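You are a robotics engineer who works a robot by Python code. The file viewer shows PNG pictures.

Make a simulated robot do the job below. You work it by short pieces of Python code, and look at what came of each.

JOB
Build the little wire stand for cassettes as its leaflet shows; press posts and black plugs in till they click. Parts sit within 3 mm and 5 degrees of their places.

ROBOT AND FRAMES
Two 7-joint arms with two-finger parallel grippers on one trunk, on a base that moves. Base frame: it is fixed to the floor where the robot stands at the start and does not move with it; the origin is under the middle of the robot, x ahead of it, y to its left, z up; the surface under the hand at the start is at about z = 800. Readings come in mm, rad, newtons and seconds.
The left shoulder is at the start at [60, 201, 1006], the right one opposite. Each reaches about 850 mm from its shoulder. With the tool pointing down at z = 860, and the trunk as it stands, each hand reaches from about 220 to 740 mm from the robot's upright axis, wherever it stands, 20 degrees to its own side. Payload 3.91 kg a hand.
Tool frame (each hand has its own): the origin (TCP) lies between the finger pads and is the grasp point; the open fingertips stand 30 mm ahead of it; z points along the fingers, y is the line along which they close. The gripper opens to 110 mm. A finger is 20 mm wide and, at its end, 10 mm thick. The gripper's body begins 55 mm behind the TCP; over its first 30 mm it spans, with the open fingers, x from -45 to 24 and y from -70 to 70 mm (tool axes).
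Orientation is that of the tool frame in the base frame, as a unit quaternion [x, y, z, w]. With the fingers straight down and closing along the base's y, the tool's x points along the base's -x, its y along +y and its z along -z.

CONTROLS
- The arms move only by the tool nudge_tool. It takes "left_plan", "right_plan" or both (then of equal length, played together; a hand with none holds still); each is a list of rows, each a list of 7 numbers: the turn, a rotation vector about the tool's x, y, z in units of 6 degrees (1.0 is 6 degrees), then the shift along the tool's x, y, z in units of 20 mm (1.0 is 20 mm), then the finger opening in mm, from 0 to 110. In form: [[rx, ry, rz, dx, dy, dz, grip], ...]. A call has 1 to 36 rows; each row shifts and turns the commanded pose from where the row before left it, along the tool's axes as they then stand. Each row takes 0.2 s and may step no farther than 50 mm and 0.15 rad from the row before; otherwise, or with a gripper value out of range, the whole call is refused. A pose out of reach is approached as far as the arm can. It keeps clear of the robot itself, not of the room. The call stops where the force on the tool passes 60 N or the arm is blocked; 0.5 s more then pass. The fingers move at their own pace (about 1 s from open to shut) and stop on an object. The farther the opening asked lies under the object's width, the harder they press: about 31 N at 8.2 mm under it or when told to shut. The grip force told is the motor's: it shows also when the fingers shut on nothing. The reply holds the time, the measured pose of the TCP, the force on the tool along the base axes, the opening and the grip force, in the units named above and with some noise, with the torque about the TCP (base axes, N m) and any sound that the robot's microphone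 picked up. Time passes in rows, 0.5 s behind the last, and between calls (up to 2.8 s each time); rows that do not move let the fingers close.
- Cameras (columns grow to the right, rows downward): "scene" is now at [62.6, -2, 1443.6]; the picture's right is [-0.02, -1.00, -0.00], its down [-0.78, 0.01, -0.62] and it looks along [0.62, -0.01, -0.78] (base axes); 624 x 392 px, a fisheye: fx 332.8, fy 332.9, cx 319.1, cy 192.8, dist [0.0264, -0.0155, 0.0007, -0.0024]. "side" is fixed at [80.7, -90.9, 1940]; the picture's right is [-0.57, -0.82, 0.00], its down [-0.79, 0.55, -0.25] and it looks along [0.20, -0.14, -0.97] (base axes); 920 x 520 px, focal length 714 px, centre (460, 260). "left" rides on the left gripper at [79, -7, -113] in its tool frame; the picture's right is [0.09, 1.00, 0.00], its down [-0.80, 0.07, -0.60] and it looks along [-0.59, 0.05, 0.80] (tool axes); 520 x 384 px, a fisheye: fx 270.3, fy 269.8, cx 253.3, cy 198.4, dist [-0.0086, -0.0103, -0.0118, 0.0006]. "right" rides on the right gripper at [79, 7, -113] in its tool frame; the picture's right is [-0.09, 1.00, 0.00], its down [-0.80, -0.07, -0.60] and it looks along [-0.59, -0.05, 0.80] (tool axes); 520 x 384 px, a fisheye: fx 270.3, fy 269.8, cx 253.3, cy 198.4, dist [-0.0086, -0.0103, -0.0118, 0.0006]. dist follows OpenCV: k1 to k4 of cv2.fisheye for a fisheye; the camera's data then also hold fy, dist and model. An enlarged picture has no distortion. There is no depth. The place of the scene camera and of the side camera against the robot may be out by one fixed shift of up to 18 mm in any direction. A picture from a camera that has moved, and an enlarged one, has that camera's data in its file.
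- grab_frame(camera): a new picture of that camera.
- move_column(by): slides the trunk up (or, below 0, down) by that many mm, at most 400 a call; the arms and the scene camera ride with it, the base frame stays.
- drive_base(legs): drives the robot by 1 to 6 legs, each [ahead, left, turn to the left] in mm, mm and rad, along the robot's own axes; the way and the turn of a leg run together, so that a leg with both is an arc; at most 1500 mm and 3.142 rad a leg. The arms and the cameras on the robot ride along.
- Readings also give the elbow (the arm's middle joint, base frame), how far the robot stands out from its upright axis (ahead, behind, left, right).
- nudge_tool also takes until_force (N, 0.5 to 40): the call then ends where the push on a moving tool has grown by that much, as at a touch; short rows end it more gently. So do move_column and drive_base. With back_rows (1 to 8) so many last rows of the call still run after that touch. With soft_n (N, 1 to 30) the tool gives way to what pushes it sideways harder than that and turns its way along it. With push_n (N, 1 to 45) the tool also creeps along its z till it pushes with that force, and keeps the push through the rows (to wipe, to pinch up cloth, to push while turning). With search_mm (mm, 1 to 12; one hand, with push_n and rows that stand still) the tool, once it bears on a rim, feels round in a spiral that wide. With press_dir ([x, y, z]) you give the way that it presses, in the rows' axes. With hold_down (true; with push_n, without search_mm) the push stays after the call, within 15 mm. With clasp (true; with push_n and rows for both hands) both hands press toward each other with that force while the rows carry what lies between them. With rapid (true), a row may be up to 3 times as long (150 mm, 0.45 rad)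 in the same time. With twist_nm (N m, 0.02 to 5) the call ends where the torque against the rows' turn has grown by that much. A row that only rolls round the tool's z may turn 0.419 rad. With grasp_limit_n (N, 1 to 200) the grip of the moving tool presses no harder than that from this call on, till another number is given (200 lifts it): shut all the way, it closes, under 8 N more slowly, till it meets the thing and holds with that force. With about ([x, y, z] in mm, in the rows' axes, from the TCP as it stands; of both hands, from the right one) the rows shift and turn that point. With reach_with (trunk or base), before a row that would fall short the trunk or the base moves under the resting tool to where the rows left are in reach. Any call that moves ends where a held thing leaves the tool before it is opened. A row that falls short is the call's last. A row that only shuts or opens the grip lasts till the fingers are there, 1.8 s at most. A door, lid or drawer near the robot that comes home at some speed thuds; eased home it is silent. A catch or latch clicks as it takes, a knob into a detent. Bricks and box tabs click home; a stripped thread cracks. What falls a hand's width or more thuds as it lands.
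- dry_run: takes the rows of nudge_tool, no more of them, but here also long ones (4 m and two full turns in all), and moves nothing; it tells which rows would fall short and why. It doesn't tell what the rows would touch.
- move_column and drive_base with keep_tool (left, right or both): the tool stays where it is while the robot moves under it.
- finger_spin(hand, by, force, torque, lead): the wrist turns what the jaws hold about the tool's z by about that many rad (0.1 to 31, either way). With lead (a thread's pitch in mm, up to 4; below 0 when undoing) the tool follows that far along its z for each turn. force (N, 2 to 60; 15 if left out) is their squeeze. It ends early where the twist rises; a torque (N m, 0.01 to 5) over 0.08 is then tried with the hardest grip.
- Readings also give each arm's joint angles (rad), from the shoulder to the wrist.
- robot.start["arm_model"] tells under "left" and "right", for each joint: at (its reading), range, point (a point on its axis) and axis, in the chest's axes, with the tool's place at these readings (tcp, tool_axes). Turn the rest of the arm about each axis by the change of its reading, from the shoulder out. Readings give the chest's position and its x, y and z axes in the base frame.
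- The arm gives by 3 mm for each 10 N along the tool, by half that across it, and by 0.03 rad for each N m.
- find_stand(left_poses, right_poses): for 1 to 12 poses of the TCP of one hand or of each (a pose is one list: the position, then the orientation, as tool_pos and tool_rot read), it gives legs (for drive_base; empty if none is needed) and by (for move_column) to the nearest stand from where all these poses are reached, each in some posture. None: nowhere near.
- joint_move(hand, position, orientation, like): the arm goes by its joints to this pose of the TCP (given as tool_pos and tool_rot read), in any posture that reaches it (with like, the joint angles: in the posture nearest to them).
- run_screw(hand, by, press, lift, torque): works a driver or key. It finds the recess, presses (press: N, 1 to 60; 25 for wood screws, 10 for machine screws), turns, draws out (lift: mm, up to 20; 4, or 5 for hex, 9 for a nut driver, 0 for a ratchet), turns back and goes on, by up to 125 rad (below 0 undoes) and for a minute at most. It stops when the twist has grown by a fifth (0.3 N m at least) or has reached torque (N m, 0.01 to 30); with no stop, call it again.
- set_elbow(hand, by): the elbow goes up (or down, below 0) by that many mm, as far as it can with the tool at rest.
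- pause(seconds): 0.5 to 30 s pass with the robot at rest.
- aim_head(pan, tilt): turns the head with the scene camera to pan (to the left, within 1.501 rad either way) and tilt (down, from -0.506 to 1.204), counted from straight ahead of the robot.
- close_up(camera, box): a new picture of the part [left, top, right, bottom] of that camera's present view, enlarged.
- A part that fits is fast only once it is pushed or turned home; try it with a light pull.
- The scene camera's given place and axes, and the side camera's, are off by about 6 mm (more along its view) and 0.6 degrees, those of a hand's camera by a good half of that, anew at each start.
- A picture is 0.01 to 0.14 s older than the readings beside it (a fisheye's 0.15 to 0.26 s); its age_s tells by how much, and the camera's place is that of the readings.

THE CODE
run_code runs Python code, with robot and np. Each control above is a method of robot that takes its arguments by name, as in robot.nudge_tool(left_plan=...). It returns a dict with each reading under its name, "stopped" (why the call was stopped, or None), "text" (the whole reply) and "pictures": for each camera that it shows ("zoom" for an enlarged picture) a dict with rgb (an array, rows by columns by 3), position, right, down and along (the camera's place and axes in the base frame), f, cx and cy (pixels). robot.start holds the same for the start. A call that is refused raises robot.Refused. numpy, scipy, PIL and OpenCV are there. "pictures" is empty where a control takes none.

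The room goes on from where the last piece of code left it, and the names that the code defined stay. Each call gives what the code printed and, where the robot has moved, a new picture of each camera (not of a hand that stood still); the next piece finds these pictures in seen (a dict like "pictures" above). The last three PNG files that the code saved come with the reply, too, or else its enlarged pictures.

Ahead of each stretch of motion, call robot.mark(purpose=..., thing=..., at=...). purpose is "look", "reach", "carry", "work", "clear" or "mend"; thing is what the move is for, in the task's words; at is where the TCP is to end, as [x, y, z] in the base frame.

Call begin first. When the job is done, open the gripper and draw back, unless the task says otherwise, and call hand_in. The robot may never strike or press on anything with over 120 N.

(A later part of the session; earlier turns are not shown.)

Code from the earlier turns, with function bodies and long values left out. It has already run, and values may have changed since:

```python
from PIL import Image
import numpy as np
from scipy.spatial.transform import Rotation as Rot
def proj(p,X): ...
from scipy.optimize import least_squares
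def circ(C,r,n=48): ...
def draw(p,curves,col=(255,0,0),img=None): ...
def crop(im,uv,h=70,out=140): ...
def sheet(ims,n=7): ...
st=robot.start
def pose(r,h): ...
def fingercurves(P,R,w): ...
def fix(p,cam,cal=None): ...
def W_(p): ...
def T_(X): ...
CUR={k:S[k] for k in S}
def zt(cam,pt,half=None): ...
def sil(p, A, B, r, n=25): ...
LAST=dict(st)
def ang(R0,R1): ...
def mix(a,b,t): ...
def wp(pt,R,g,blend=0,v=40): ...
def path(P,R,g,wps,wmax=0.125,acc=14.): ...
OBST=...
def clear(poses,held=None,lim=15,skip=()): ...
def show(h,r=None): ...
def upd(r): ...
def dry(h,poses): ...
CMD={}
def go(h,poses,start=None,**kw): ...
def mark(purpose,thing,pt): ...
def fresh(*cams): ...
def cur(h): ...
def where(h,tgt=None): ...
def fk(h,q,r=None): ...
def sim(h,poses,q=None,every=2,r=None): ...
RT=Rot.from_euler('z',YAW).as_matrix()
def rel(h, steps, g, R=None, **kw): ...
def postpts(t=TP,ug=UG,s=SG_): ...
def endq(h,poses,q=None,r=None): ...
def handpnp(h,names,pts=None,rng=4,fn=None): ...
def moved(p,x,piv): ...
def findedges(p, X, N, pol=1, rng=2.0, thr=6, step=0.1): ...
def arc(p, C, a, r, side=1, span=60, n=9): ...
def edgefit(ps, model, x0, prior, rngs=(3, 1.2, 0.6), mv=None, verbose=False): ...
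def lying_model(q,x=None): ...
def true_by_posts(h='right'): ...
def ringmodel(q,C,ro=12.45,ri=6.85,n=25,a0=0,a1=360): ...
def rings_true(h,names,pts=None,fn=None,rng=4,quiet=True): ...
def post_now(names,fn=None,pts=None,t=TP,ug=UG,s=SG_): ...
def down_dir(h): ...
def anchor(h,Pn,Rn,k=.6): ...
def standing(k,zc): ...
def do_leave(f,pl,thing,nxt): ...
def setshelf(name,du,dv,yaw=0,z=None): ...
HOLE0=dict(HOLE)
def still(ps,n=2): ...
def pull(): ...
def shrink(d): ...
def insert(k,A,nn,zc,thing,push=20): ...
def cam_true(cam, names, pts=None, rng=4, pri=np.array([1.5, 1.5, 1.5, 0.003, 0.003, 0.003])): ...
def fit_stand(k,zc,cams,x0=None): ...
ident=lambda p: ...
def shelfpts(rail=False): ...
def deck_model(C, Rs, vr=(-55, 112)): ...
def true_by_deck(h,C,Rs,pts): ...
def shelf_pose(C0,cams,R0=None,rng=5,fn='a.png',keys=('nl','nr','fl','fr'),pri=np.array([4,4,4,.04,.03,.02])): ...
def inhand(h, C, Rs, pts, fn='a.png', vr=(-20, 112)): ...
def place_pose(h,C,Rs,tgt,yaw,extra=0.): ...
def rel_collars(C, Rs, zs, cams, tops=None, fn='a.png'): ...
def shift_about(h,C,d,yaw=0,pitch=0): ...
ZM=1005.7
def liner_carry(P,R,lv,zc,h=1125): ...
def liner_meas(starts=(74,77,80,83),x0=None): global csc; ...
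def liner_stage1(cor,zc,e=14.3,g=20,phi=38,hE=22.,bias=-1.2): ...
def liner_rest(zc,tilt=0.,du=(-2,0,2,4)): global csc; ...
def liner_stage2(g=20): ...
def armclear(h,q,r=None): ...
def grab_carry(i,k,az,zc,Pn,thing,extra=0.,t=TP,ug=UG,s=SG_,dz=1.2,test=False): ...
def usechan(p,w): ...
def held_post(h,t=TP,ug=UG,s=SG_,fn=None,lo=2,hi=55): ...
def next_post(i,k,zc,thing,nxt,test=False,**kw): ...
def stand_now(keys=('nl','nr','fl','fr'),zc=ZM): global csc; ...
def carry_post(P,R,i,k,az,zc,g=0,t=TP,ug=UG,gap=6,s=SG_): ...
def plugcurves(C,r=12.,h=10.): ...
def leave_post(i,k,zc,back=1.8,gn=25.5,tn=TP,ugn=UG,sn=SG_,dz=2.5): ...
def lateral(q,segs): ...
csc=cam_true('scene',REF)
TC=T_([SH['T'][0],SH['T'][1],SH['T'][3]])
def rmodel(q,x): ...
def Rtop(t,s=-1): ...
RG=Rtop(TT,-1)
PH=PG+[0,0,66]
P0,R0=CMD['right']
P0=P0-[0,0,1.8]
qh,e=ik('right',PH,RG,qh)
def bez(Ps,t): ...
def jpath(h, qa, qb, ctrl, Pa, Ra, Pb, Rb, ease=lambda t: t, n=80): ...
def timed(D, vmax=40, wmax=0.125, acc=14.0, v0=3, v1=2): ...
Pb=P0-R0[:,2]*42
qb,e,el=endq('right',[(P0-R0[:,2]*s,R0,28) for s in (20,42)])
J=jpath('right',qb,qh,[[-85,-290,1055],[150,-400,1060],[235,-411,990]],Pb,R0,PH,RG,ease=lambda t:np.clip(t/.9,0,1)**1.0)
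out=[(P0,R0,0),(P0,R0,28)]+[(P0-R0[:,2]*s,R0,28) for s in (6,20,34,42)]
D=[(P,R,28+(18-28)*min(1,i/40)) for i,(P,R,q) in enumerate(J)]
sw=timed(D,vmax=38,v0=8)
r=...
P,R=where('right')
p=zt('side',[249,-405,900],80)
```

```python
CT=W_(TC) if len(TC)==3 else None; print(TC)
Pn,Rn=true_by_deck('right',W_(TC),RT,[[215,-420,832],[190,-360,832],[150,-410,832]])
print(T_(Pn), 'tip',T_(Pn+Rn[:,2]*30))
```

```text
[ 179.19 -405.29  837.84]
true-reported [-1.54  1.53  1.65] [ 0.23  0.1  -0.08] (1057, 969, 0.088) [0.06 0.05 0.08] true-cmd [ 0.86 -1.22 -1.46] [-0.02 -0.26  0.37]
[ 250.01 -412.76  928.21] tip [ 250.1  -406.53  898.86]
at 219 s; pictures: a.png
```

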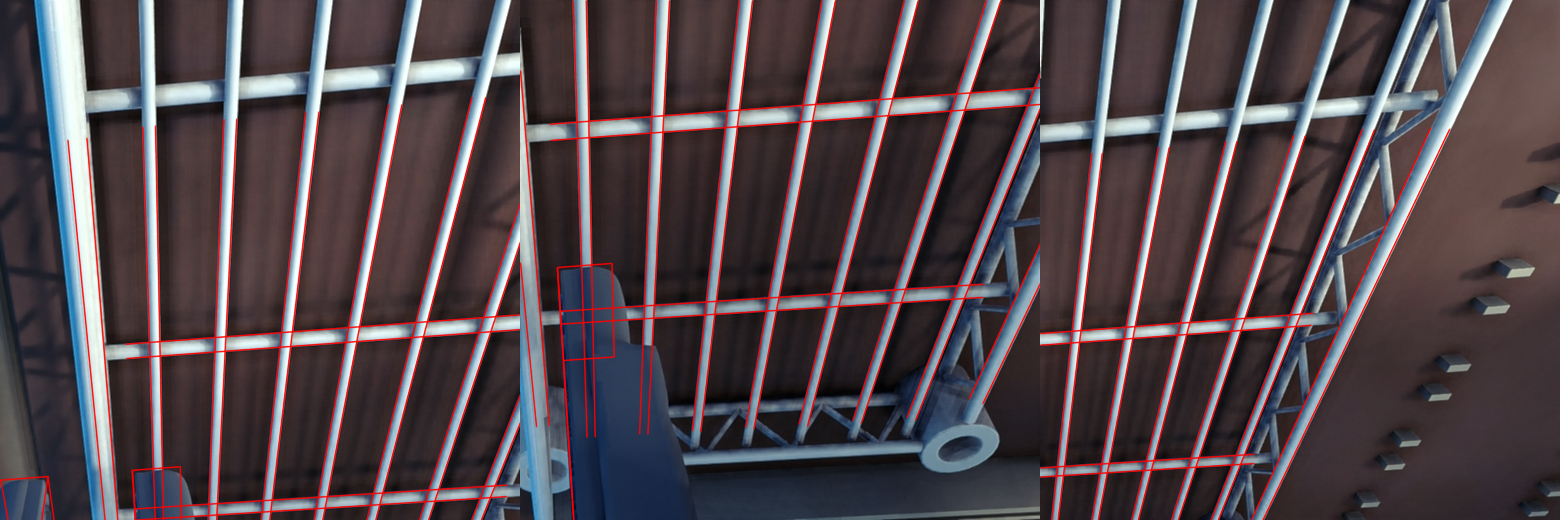

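```python
d=np.array([249.15,-400.5,834.3])-T_(Pn+Rn[:,2]*30); print(d)
mark('reach','top shelf',T_(CMD['right'][0])+d)
steps=[[d[0]*.5,d[1]*.5,-14],[d[0]*.5,d[1]*.5,-18],[0,0,-18],[0,0,d[2]+50+5],[0,0,-3],[0,0,-2],[0,0,-1.2],[0,0,-1]]
r=rel('right',steps,18,until_force=3)
print(r['stopped']); robot.pause(seconds=.5) if False else None
Pn,Rn=true_by_deck('right',W_(TC),RT,[[225,-420,832],[190,-360,832],[150,-410,832]])
print(T_(Pn), 'tip',T_(Pn+Rn[:,2]*30))
```

```text
[ -0.95   6.03 -64.56]
t 223.4 stopped stopped in row 8 (right hand): the force on the tool changed by as much as was asked; the commanded pose now lies on the row's line, as far along as the tool got | right joints allow a turn about the tool's z of: [5.061, -1.92] / stopped in row 8 (right hand): the force on the tool changed by as much as was asked; the commanded pose now lies on the row's line, as far along as the tool got
right T [ 248.33 -404.82  864.4 ] z [ 0.    0.2  -0.98] x [ 0.   -0.98 -0.2 ] w 17.7 gf 0.1 F [-0.21 -0.53 -0.1 ] M [0.01 0.   0.  ] q [0.485, 1.016, 0.187, 1.173, -0.367, 0.85, -1.354]
stopped in row 8 (right hand): the force on the tool changed by as much as was asked; the commanded pose now lies on the row's line, as far along as the tool got
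true-reported [-1.9   1.96  2.07] [ 0.52 -0.83  0.52] (381, 180, 0.251) [0.07 0.1  0.16] true-cmd [ -1.     4.62 -64.55] [ 0.32 -1.26  0.9 ]
[ 248.15 -406.92  865.11] tip [ 248.7  -400.52  835.81]
at 223 s; pictures: scene, right, side, a.png
```

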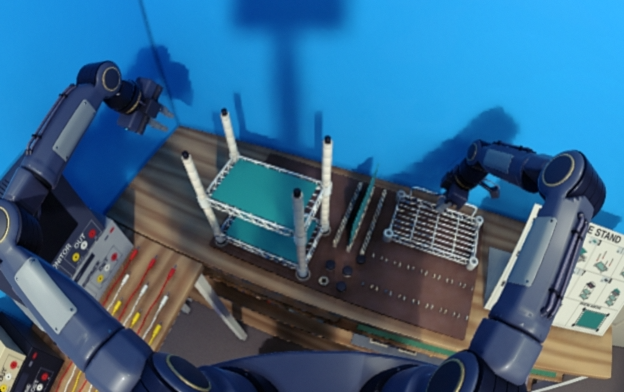

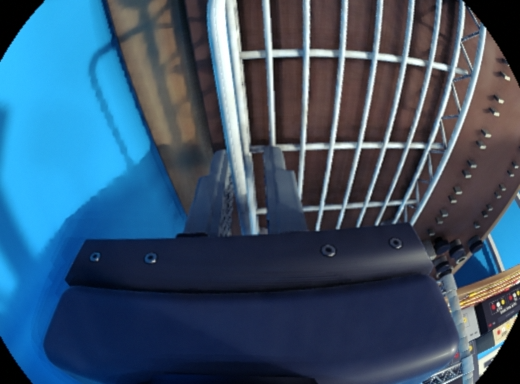

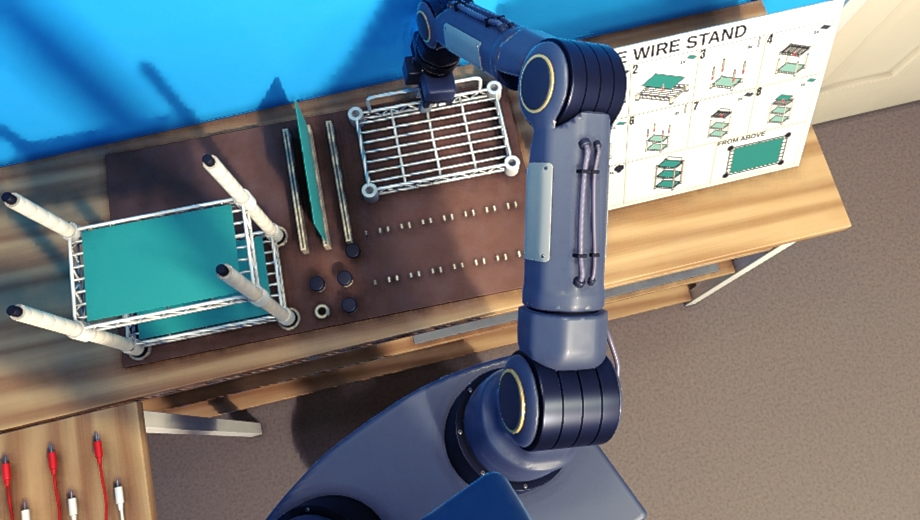

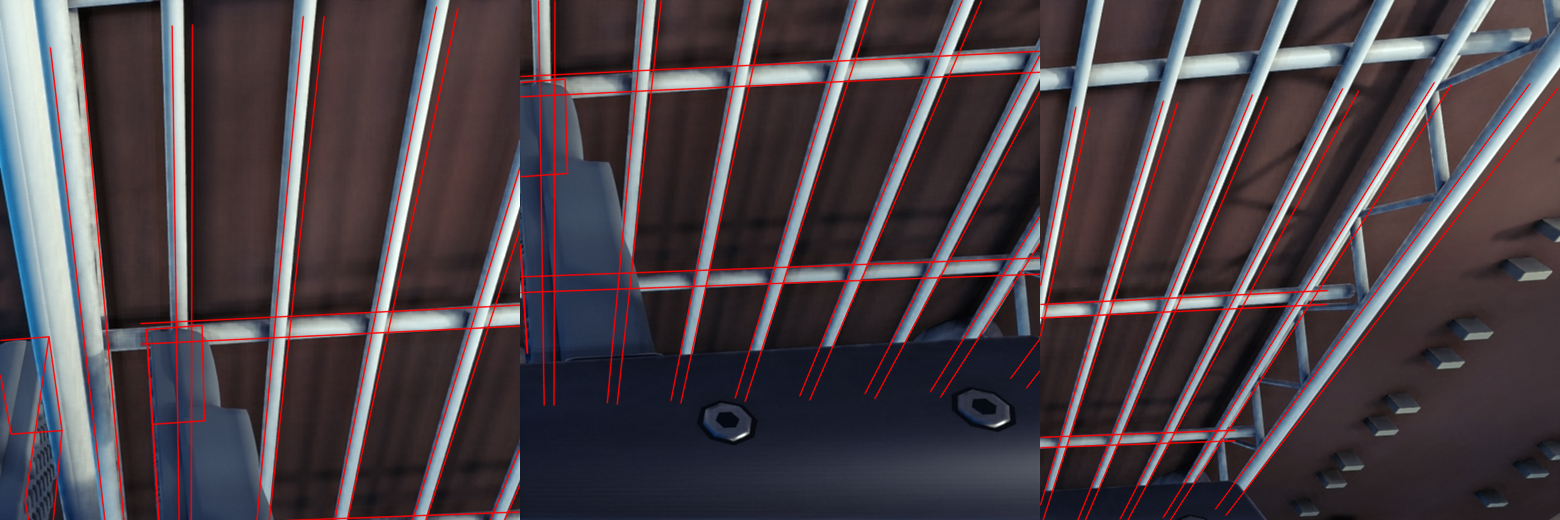

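```python
def deckfit(h,C,Rs,pts,starts,vr=(-55,50),fn='a.png'):
    fresh(h); P,R=cur(h); ps=[zt(h,p,70) for p in pts]
    def model(q,x=None):
        m=[]; f=lambda p:C+Rs@np.array(p,float)
        for u in range(-54,55,18): m+=[(X,N,1) for X,N in sil(q,f([u,vr[0],-7]),f([u,vr[1] if u<50 else -12,-7]),1.4,30)]
        for v in (-60,0): m+=[(X,N,1) for X,N in sil(q,f([-62,v,-9.8]),f([45,v,-9.8]),1.9,30)]
        m+=[(X,N,1) for X,N in sil(q,f([-70,vr[0],-2.5]),f([-70,vr[1],-2.5]),2.1,30)]
        return m
    best=None
    for s0 in starts:
        x,st_,sd=edgefit(ps,model,np.r_[RT@np.array(s0,float),0,0,0],np.array([2,2,2,.01,.01,.01]),rngs=(1.6,.9,.5),mv=lambda p,x:moved(p,x,P))
        if best is None or st_[1]>best[1][1]: best=(x,st_,sd)
    x,st_,sd=best; Pn=P+x[:3]; Rn=Rot.from_rotvec(x[3:]).as_matrix()@R
    print('true-reported',x[:3]@RT,np.degrees(x[3:])@RT,st_,'tip',T_(Pn+Rn[:,2]*30))
    Image.fromarray(np.hstack([draw(moved(p,x,P),[m[0] for m in model(moved(p,x,P))]+fingercurves(Pn,Rn,LAST[h+'_width'])) for p in ps])).save(fn)
    return Pn,Rn
Pn,Rn=deckfit('right',W_(TC),RT,[[225,-430,832],[190,-420,832],[150,-430,832]],[[-1.5,1.5,1.5],[0,0,0],[-2,2,0],[-1,1,3]])
print(pose(LAST,'right')[0]@RT-Pn@RT)
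```

```text
true-reported [-2.22  1.41  1.28] [ 0.32  0.03 -0.09] (939, 816, 0.108) tip [ 248.01 -401.18  835.  ]
[0.5  2.65 0.07]
at 223 s; pictures: a.png
```

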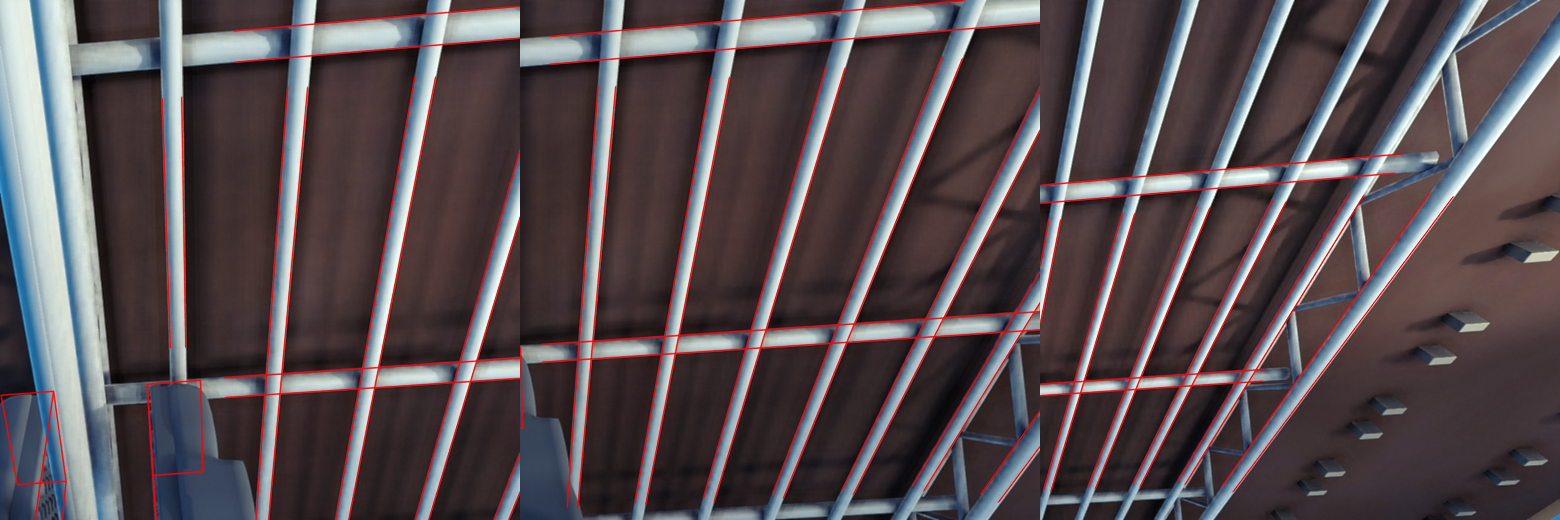

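```python
CMD['right']=(pose(LAST,'right')[0],CMD['right'][1])
mark('reach','top shelf',T_(CMD['right'][0])+[.8,0,-.8])
r=rel('right',[[.8,0,-.8],[0,0,0]],18) if False else None
Rc=CMD['right'][1]; s=(Rc.T@RT@np.array([.8,0,-.8])/20).tolist()
r=robot.nudge_tool(right_plan=[[0,0,0,*s,14],[0,0,0,0,0,0,0],[0,0,0,0,0,0,0]],grasp_limit_n=200); upd(r); show('right'); CMD['right']=(CMD['right'][0]+RT@[.8,0,-.8],Rc)
print(r['text'][:400])
mark('carry','top shelf',T_(CMD['right'][0])+[-3,0,18])
r=rel('right',[[0,0,2],[0,0,4],[-1,0,6],[-2,0,6],[0,0,0],[0,0,0],[0,0,0]],0)
print(np.array(r['right_mean force'])@RT)
fresh(); C,Rs=shelf_pose(W_(np.array(TC)+[-3,0,15]),[('side',ident),('scene',csc)],rng=6)
```

```text
t 224.2 stopped None | right joints allow a turn about the tool's z of: [5.061, -1.92]
right T [ 248.42 -404.78  864.2 ] z [ 0.    0.2  -0.98] x [ 0.   -0.98 -0.2 ] w 4.5 gf 30.9 F [-0.56 -1.22  4.2 ] M [-0.04 -0.01 -0.05] q [0.485, 1.018, 0.187, 1.169, -0.367, 0.852, -1.353]
time_s: 224.2
left_tool_pos: [628.7, 355.6, 1129.3]
left_tool_rot: [0.807, 0.529, 0.142, 0.22]
left_wrist_force: [0.4, 1.6, 0.2]
left_mean force: [-0.22, -0.05, -0.23]
left_wrist_torque: [-0.04, -0.02, -0.02]
left_width: 23.6
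left_finger_force: 0.1
left_joint angles: [0.883, 0.929, 1.384, 1.192, -1.155, 1.22, -1.759]
left_elbow: [233.1, 468.6, 1254.1]
right_tool_pos: [581.9, -353.9, 864.2]
right_t
t 225.7 stopped None | right joints allow a turn about the tool's z of: [5.061, -1.92]
right T [ 247.47 -406.61  882.  ] z [ 0.    0.21 -0.98] x [ 0.01 -0.98 -0.21] w 4.7 gf 30.9 F [-0.07  0.41 -4.1 ] M [-0.01 -0.23 -0.01] q [0.482, 0.977, 0.194, 1.192, -0.36, 0.867, -1.351]
[-0.08  0.13 -2.8 ]
[('side', 'nl'), ('side', 'nr'), ('side', 'fl'), ('side', 'fr'), ('scene', 'nl'), ('scene', 'nr'), ('scene', 'fl'), ('scene', 'fr')] res 0.16 sd [0.12 0.08 0.21] [0.06 0.06 0.03]
shelf [ 177.01 -405.59  854.44] rot [ 0.25 -0.43  0.24]
at 226 s; pictures: scene, right, side, a.png
```

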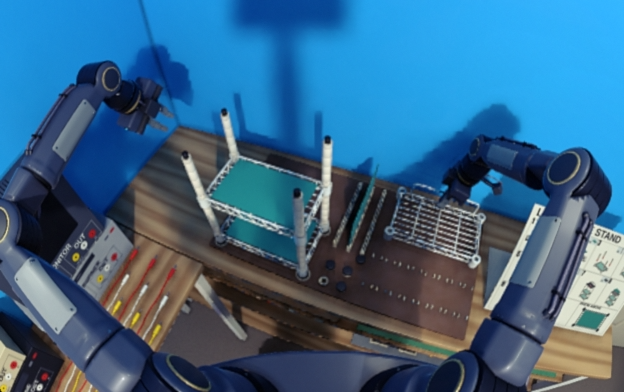

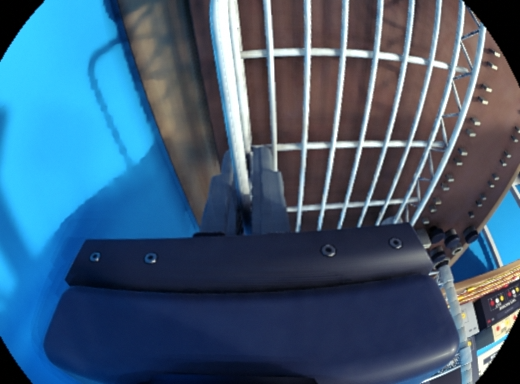

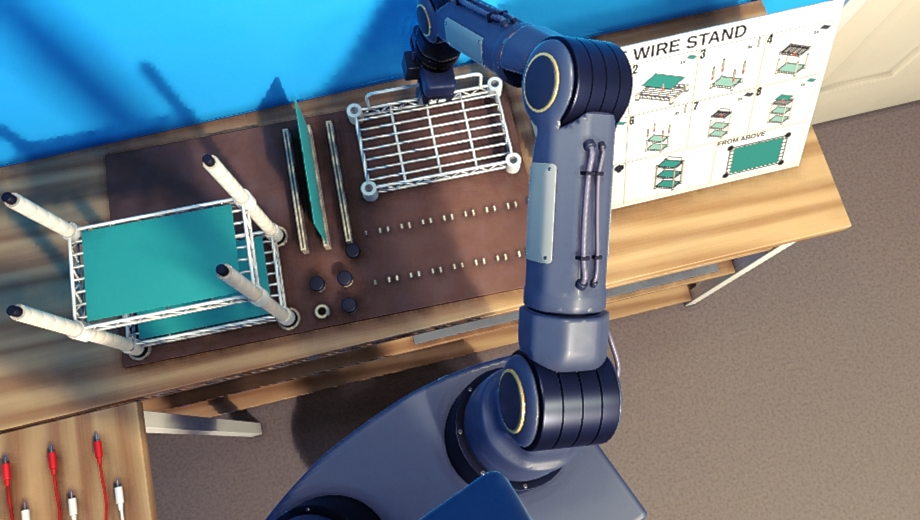

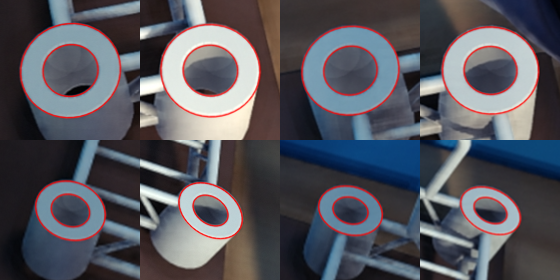

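```python
CSH,RSH=C,Rs
ims=[]; TOPS={}
for k in HOLE0:
    x,im=fit_stand(k,ZM,[('side',ident,60),('scene',csc,45)]); TOPS[k]=x; ims+=im
Image.fromarray(sheet(ims,4)).save('a.png')
tp=np.array([TOPS[k][2:] for k in HOLE0]); h0=np.array(list(HOLE0.values()))
A=np.vstack([[[1,0,-b*np.pi/180],[0,1,a*np.pi/180]] for a,b in h0]); sol=np.linalg.lstsq(A,(tp-h0).ravel(),rcond=None)[0]; print(sol,(A@sol-(tp-h0).ravel()))
OBST.pop('T',None); OBST.pop('rail',None)
Pt,Rt=place_pose('right',CSH,RSH,[sol[0],sol[1],1180.5],sol[2]); print(T_(Pt))
P,R=CMD['right']; off=T_(Pt)-[sol[0],sol[1],1180.5]
wps=[wp(off+[150,-400,960],R,0,50,36),wp(off+[60,-335,1189],Rt,0,60,36),wp(off+[0,-60,1189],Rt,0,40,34),dict(P=Pt,R=Rt,g=0,b=0,v=22)]
pl=path(P,R,0,wps,acc=9.)
held=(CSH+shelfpts(True)@RSH.T-P)@R
print(len(pl),clear(pl,held,lim=30)); sim('right',pl,every=3); print(dry('right',pl))
```

```text
fl foot [ 71.53 121.19] top [ 71.91 121.58] (178, 156, 0.11) [0.23 0.26 0.23 0.25]
fr foot [  71.72 -119.18] top [  72.81 -118.71] (167, 155, 0.1) [0.25 0.13 0.24 0.12]
nl foot [-68.79 120.87] top [-68.75 120.95] (183, 177, 0.099) [0.15 0.23 0.12 0.19]
nr foot [ -68.89 -119.63] top [ -68.46 -119.29] (174, 165, 0.086) [0.17 0.12 0.13 0.1 ]
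[1.88 1.13 0.17] [-0.39 -0.24 -0.58  0.04  0.27 -0.02  0.69  0.22]
[  71.2     1.93 1207.14]
24 {('body', 'wall'): (4.7, 0), ('held', 'bench'): (22.5, 0), ('held', 'slots'): (29.3, 0), ('held', 'post_fr_1005'): (6.3, 23), ('held', 'post_nr_1005'): (6.3, 23), ('held', 'post_fl_1005'): (6.3, 23), ('held', 'post_nl_1005'): (6.3, 23)}
0 [ 0.48  0.97  0.19  1.2  -0.36  0.88 -1.34] 0.0 elbow [  10. -542. 1273.]
3 [ 0.44  0.79  0.21  1.3  -0.34  0.96 -1.3 ] 0.0 elbow [ -20. -547. 1324.]
6 [ 0.36  0.58  0.24  1.39 -0.31  1.1  -1.21] 0.0 elbow [ -69. -546. 1380.]
9 [ 0.25  0.42  0.29  1.38 -0.28  1.29 -1.1 ] 0.0 elbow [-114. -544. 1414.]
12 [ 0.07  0.41  0.33  1.3  -0.3   1.42 -0.89] 0.0 elbow [-121. -522. 1424.]
15 [-0.14  0.56  0.35  1.19 -0.36  1.43 -0.68] 0.0 elbow [ -97. -468. 1413.]
18 [-0.34  0.76  0.34  0.97 -0.41  1.48 -0.54] 0.0 elbow [ -83. -393. 1392.]
21 [-0.46  0.97  0.32  0.67 -0.43  1.57 -0.51] 0.0 elbow [ -81. -323. 1357.]
23 [-0.49  1.04  0.32  0.56 -0.44  1.6  -0.52] 0.0 elbow [ -82. -303. 1344.]
every row is in reach
at 226 s; pictures: scene, side, a.png
```

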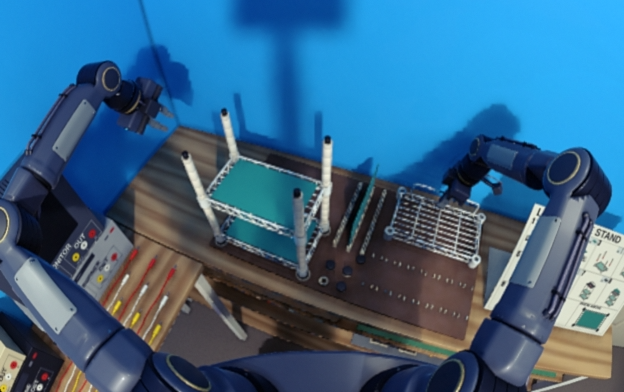

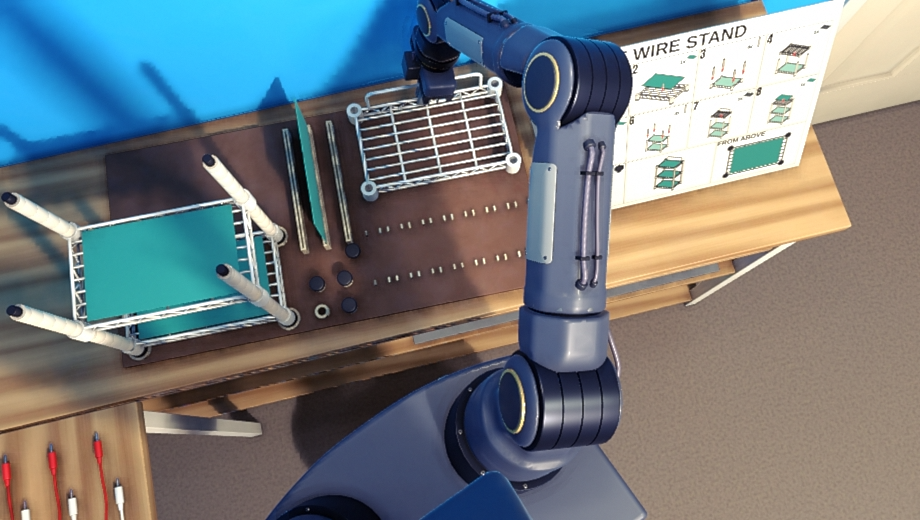

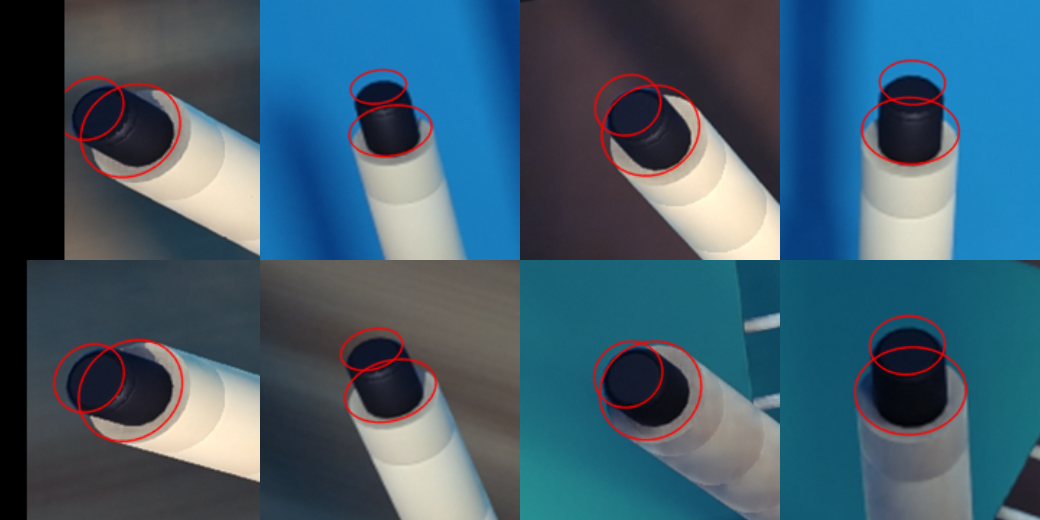

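```python
def standgeo(x,k,z):  # x: du,dv,yaw,dz,lean_u,lean_v (per 126 mm)
    a,b=HOLE0[k]; t=(z-1131.5)/126
    return W_([x[0]+a-np.radians(x[2])*b+x[4]*t,x[1]+b+np.radians(x[2])*a+x[5]*t,z+x[3]])
def standfit(cams,x0=(.5,.6,0,0,0,0),fn='a.png',shoulder=True):
    ps=[]
    for cam,c,hf in cams:
        for k in HOLE0:
            q=c(zt(cam,[*HOLE0[k],1100],hf)); q['_k']=k; q['_c']=cam; ps.append(usechan(q,[1,0,0]))
    def model(q,x):
        k=q['_k']; A,B=standgeo(x,k,1030),standgeo(x,k,1131.5); a=(B-A)/np.linalg.norm(B-A)
        m=[(X,N,0) for X,N in sil(q,A,B-a*2,9.5,40)]
        if shoulder:
            w=B-q['position']; az=np.degrees(np.arctan2(*(w@RT)[[1,0]]))
            for a0,a1 in ((az+125,az+235),(az+55,az+85),(az-85,az-55)):
                th=np.radians(np.linspace(a0,a1,24 if a1-a0>50 else 8)); e=np.stack([np.cos(th),np.sin(th),0*th],1)@RT.T; m.append((B+9.5*e,e,0))
        return m
    x,st_,sd=edgefit(ps,model,np.array(x0,float),np.array([3,3,.5,3,.5,.5]),rngs=(2.2,1.2,.6))
    print(x,st_,sd)
    Image.fromarray(sheet([crop(draw(q,[m[0] for m in model(q,x)]),proj(q,standgeo(x,q['_k'],1131.5))[0],np.ptp(proj(q,circ(standgeo(x,q['_k'],1131.5),22)),axis=0).max()/2,260) for q in ps],4)).save(fn)
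    return x
xs=standfit([('side',ident,60),('scene',csc,40)],x0=(.5,.6,0,-1,0,0))
```

```text
[ 1.14  0.56  0.04 -1.77  0.23  0.23] (892, 831, 0.105) [0.03 0.03 0.   0.05 0.07 0.08]
at 226 s; pictures: a.png
```

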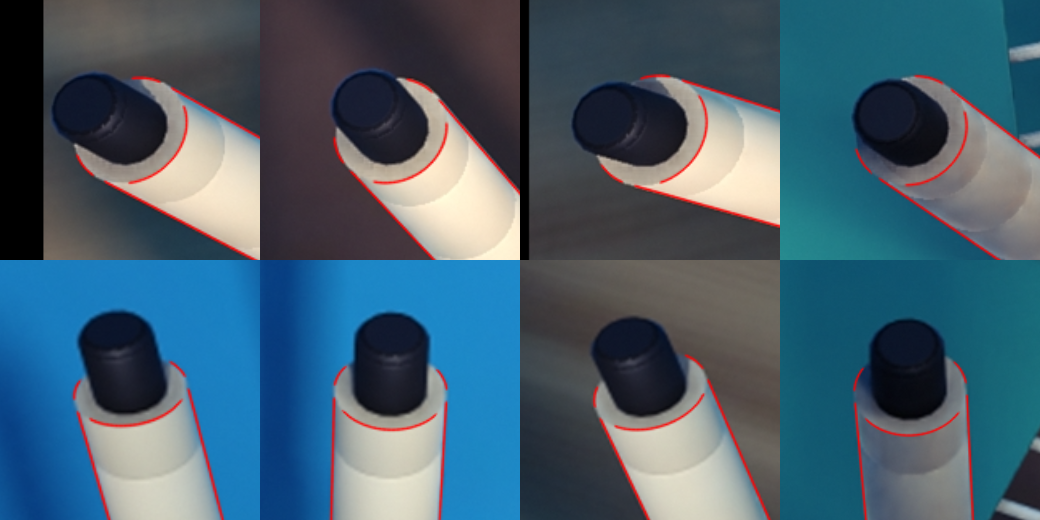

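```python
ZS=1131.5+xs[3]; ZT=ZS+30
for k in HOLE0: TOPS[k]=np.r_[T_(standgeo(xs,k,ZM))[:2],T_(standgeo(xs,k,1131.5))[:2]]
tgt=[xs[0],xs[1],ZT+12.4+6]
Pt,Rt=place_pose('right',CSH,RSH,tgt,xs[2]); P,R=CMD['right']; off=T_(Pt)-tgt
wps=[wp(off+[150,-400,960],R,0,50,36),wp(off+[60,-335,1188],Rt,0,60,36),wp(off+[0,-60,1188],Rt,0,40,34),dict(P=Pt,R=Rt,g=0,b=0,v=22)]
pl=path(P,R,0,wps,acc=9.)
mark('carry','top shelf',T_(Pt))
r=go('right',still(pl,3),start=CMD['right'])
fresh(); C,Rs=shelf_pose(W_(tgt),[('side',ident),('scene',csc)],rng=6,fn='a.png')
```

```text
t 231.8 stopped None | right joints allow a turn about the tool's z of: [3.665, -2.618]
 err [ 0.49 -3.96 -1.86] [-0.04 -0.12 -0.08]
right T [  70.26   -1.35 1204.7 ] z [-0.01  0.2  -0.98] x [-0.01 -0.98 -0.2 ] w 4.7 gf 31.0 F [-0.35  0.07 -3.  ] M [ 0.01 -0.22 -0.03] q [-0.49, 1.012, 0.297, 0.609, -0.422, 1.578, -0.51]
[('side', 'nr'), ('scene', 'nl'), ('scene', 'nr'), ('scene', 'fl'), ('scene', 'fr')] res 0.65 sd [0.21 0.1  0.21] [0.05 0.07 0.04]
shelf [  -0.      1.03 1177.96] rot [-0.13  0.3  -0.26]
at 232 s; pictures: scene, right, side, a.png
```

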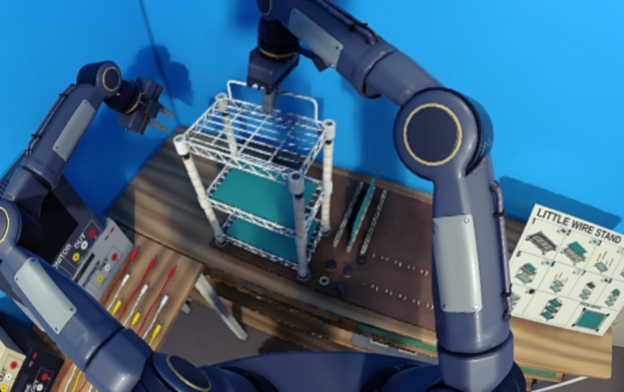

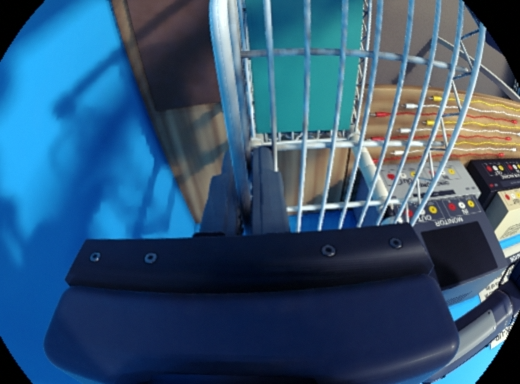

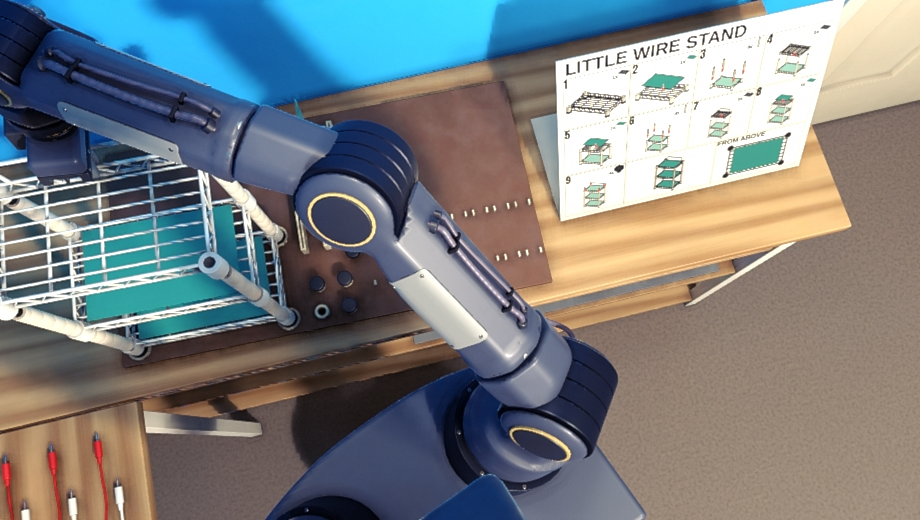

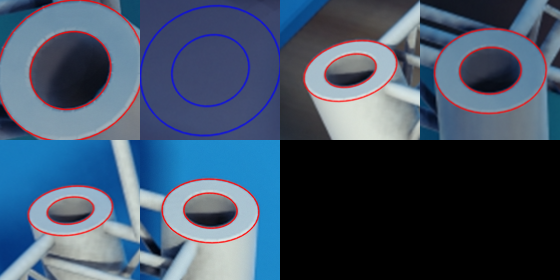

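```python
def scene_by_posts(xs,cam='scene',hf=40,keys=None,ztop=1126):
    piv=np.array(fix(CUR[cam],cam)['position']); ps=[]
    for k in keys or HOLE0:
        for z in (1075,930):
            q=zt(cam,[*HOLE0[k],z],hf); q['_k']=k; q['_z']=z; ps.append(usechan(q,[1,0,0]))
    def model(q,x):
        k=q['_k']; z0,z1=(1012,ztop) if q['_z']>1000 else (870,970)
        return [(X,N,0) for X,N in sil(q,standgeo(xs,k,z0),standgeo(xs,k,z1),9.5,40)]
    x,st_,sd=edgefit(ps,model,np.zeros(6),np.array([1.,1,1,.002,.002,.002]),rngs=(2.2,1.2,.6),mv=lambda p,x:moved(p,x,piv))
    print(cam,x[:3]@RT,np.degrees(x[3:])@RT,st_); return lambda p:moved(p,x,piv)
print(T_(CUR['scene']['position']),LAST['chest position'])
csc=scene_by_posts(xs)
C,Rs=shelf_pose(C,[('side',ident),('scene',csc)],R0=Rs,rng=3,fn='b.png')
d=rel_collars(C,Rs,ZS,[('side',ident,30),('scene',csc,22)])
```

```text
[-366.9  -283.75 1573.1 ] [2.4, 0.2, 1136.0]
scene [ 1.23  2.06 -0.  ] [-0.24  0.08  0.05] (501, 430, 0.111)
[('side', 'nr'), ('scene', 'nl'), ('scene', 'nr'), ('scene', 'fl'), ('scene', 'fr')] res 0.83 sd [0.32 0.12 0.3 ] [0.05 0.07 0.04]
shelf [  -0.04    1.28 1177.26] rot [-0.35  0.5  -0.25]
side fl dir [-0.77  0.63] off -0.07 model 0.78 [48, 8] False
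numpy/_core/fromnumeric.py:3860: RuntimeWarning: Mean of empty slice.
  return _methods._mean(a, axis=axis, dtype=dtype,
numpy/_core/_methods.py:144: RuntimeWarning: invalid value encountered in scalar divide
  ret = ret.dtype.type(ret / rcount)
side fr dir [-0.52  0.85] off 1.35 model 1.23 [10, 0] False
side nl dir [-0.89  0.46] off 0.31 model 1.16 [52, 23] False
side nr dir [-0.69  0.73] off 1.47 model 2.05 [56, 59] True
scene fl dir [-0.67  0.74] off 0.7 model 0.71 [30, 33] True
scene fr dir [-0.33  0.94] off 1.05 model 0.87 [31, 47] True
scene nl dir [-0.8   0.61] off 1.01 model 1.21 [53, 47] True
scene nr dir [-0.46  0.89] off 1.97 model 1.73 [60, 60] True
shelf-posts du,dv,yaw [-0.48  1.19 -0.21] res [ 0.22  0.01  0.13 -0.11 -0.26] sd/0.1 [0.18 0.14 0.03]
at 232 s; pictures: b.png, a.png
```

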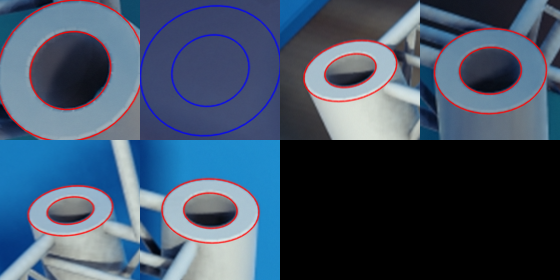

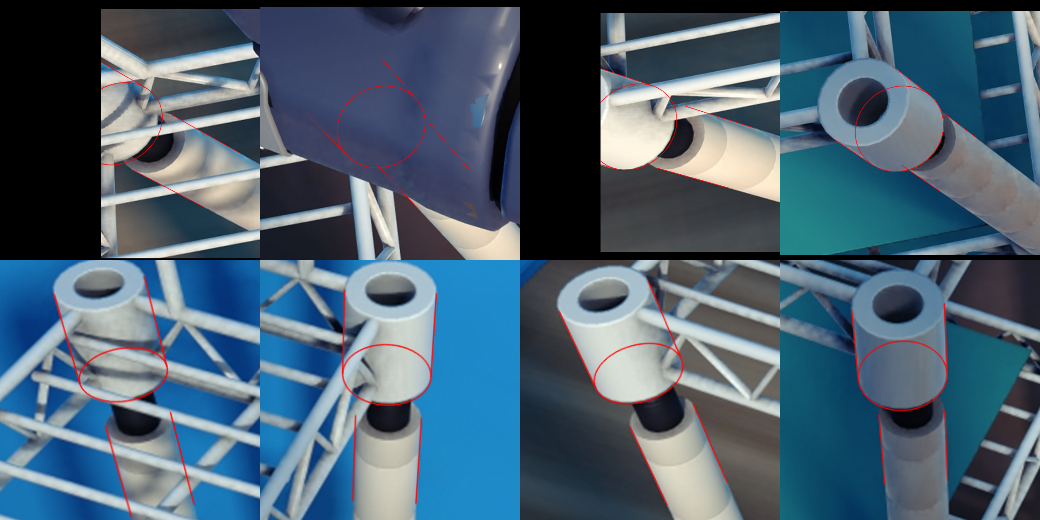

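```python
P1,R1=shift_about('right',C,[.5,-.9,-4],yaw=.21,pitch=-.3)
P,R=CMD['right']; mark('carry','top shelf',T_(P1)+[0,0,-14])
pl=[mix((P,R,0),(P1,R1,0),t) for t in (.5,1,1,1)]
r=go('right',pl,start=CMD['right'],until_force=4)
fresh(); csc=scene_by_posts(xs)
C,Rs=shelf_pose(C+RT@[.5,-.9,-4],[('side',ident),('scene',csc)],rng=3,fn='b.png')
d=rel_collars(C,Rs,ZS,[('side',ident,30),('scene',csc,22)])
```

```text
t 232.8 stopped None | right joints allow a turn about the tool's z of: [3.665, -2.618]
 err [ 1.55 -3.65 -1.91] [-0.1  -0.12  0.26]
right T [  72.42   -1.3  1200.4 ] z [-0.    0.2  -0.98] x [-0.   -0.98 -0.2 ] w 4.7 gf 30.9 F [ 0.85  0.04 -3.2 ] M [-0.01 -0.23 -0.01] q [-0.487, 1.005, 0.297, 0.632, -0.426, 1.562, -0.517]
scene [ 1.29  1.92 -0.  ] [-0.24  0.08  0.05] (505, 436, 0.107)
[('side', 'nr'), ('scene', 'nl'), ('scene', 'nr'), ('scene', 'fl'), ('scene', 'fr')] res 0.25 sd [0.34 0.11 0.32] [0.05 0.07 0.04]
shelf [   0.8    -0.95 1172.84] rot [-0.4   0.03  0.31]
side fl dir [-0.77  0.63] off -1.86 model -0.17 [47, 18] False
side fr dir [-0.52  0.85] off -1.11 model -1.29 [13, 0] False
side nl dir [-0.89  0.46] off -0.47 model -0.14 [47, 40] True
side nr dir [-0.69  0.73] off -1.53 model -1.63 [50, 60] True
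scene fl dir [-0.67  0.74] off -0.48 model -0.43 [29, 33] False
scene fr dir [-0.33  0.94] off -1.33 model -1.38 [35, 46] True
scene nl dir [-0.8   0.61] off -0.66 model -0.51 [51, 48] True
scene nr dir [-0.46  0.89] off -1.62 model -1.91 [60, 60] True
shelf-posts du,dv,yaw [-0.   -1.46  0.18] res [ 0.02  0.05  0.04 -0.05 -0.05] sd/0.1 [0.14 0.13 0.03]
at 233 s; pictures: scene, right, side, b.png, a.png
```

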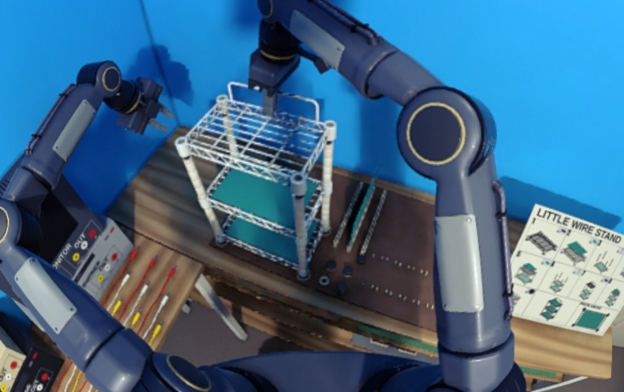

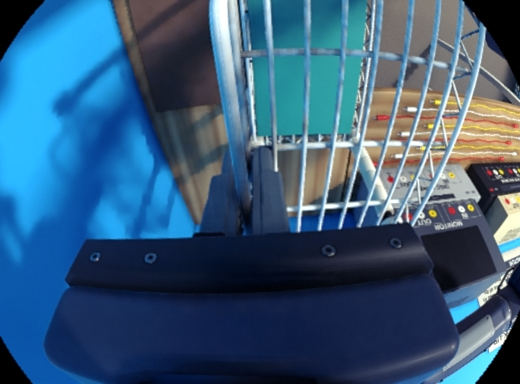

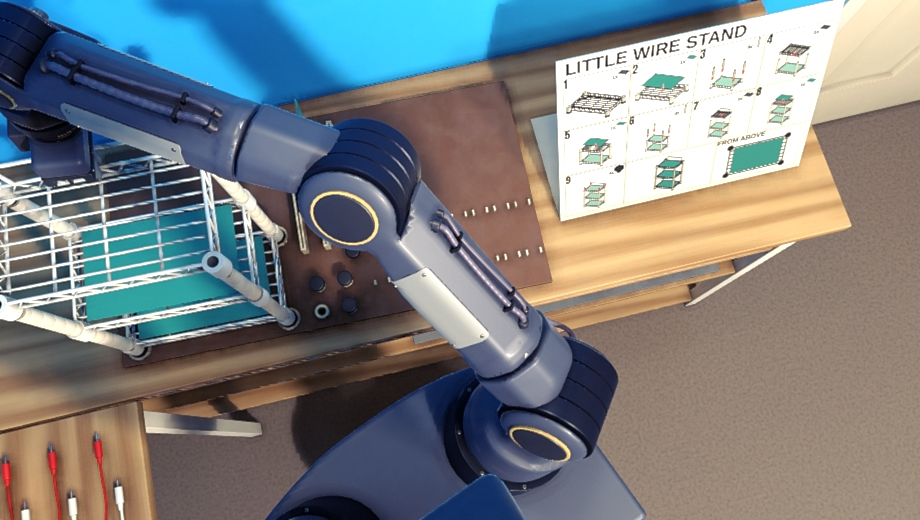

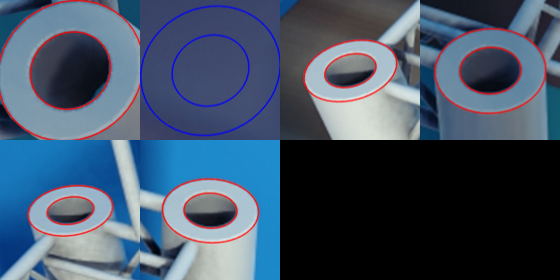

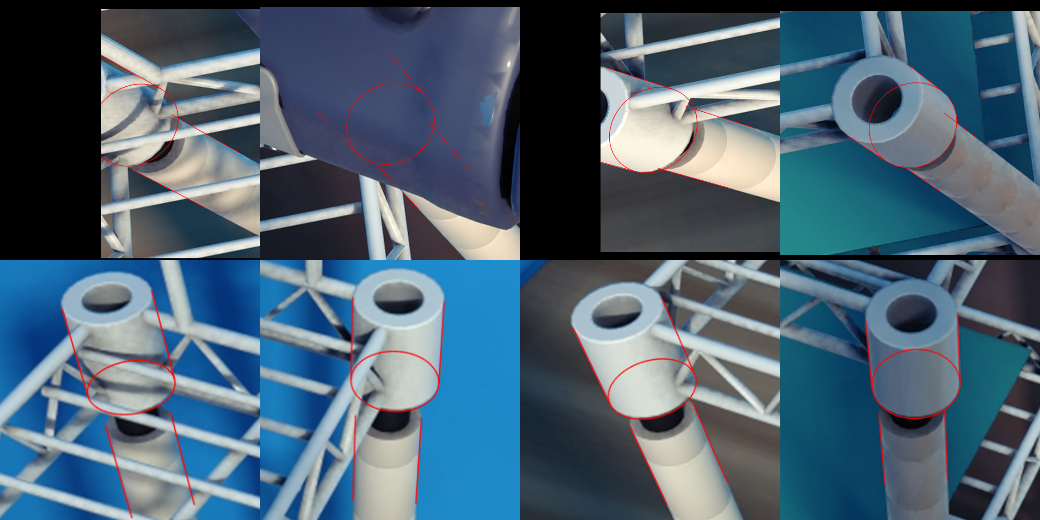

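```python
P1,R1=shift_about('right',C,[0,.8,-.3],yaw=-.1)
P,R=CMD['right']; mark('carry','top shelf',T_(P1)+[0,0,-13])
pl=[(P1,R1,0)]+[(P1+[0,0,-z],R1,0) for z in (.6,1.6,3,5,7.5,10,12,13.2,14.2,15)]
r=go('right',pl,start=CMD['right'],until_force=7)
print(r['stopped'])
fresh(); csc=scene_by_posts(xs,ztop=1115)
C,Rs=shelf_pose(W_([xs[0],xs[1],T_(C)[2]+(T_(pose(LAST,'right')[0])[2]-1200.4)]),[('side',ident),('scene',csc)],rng=3,fn='b.png')
Image.fromarray(sheet([crop(Image.fromarray(np.asarray(q['rgb']).astype(np.uint8)) if False else draw(q,[]),proj(q,W_([*HOLE0[k],1138]))[0],200,300) for k in HOLE0 for q in [csc(zt('scene',[*HOLE0[k],1138],26))]],4)).save('a.png')
```

```text
t 235.5 stopped None | right joints allow a turn about the tool's z of: [3.665, -2.618]
 err [ 0.33 -4.08 -1.19] [ 0.08 -0.16  0.29]
right T [  71.68   -0.85 1186.5 ] z [-0.    0.2  -0.98] x [-0.   -0.98 -0.2 ] w 4.7 gf 30.8 F [ 0.33 -0.51 -1.8 ] M [ 0.14 -0.13 -0.03] q [-0.473, 1.002, 0.297, 0.688, -0.422, 1.51, -0.506]
None
scene [ 1.32  2.07 -0.  ] [-0.24  0.09  0.04] (499, 423, 0.109)
[('side', 'nr'), ('scene', 'nl'), ('scene', 'nr'), ('scene', 'fl'), ('scene', 'fr')] res 0.24 sd [0.31 0.1  0.3 ] [0.05 0.08 0.04]
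shelf [   0.64    0.1  1158.59] rot [-0.24  0.11  0.14]
at 236 s; pictures: scene, right, side, b.png, a.png
```

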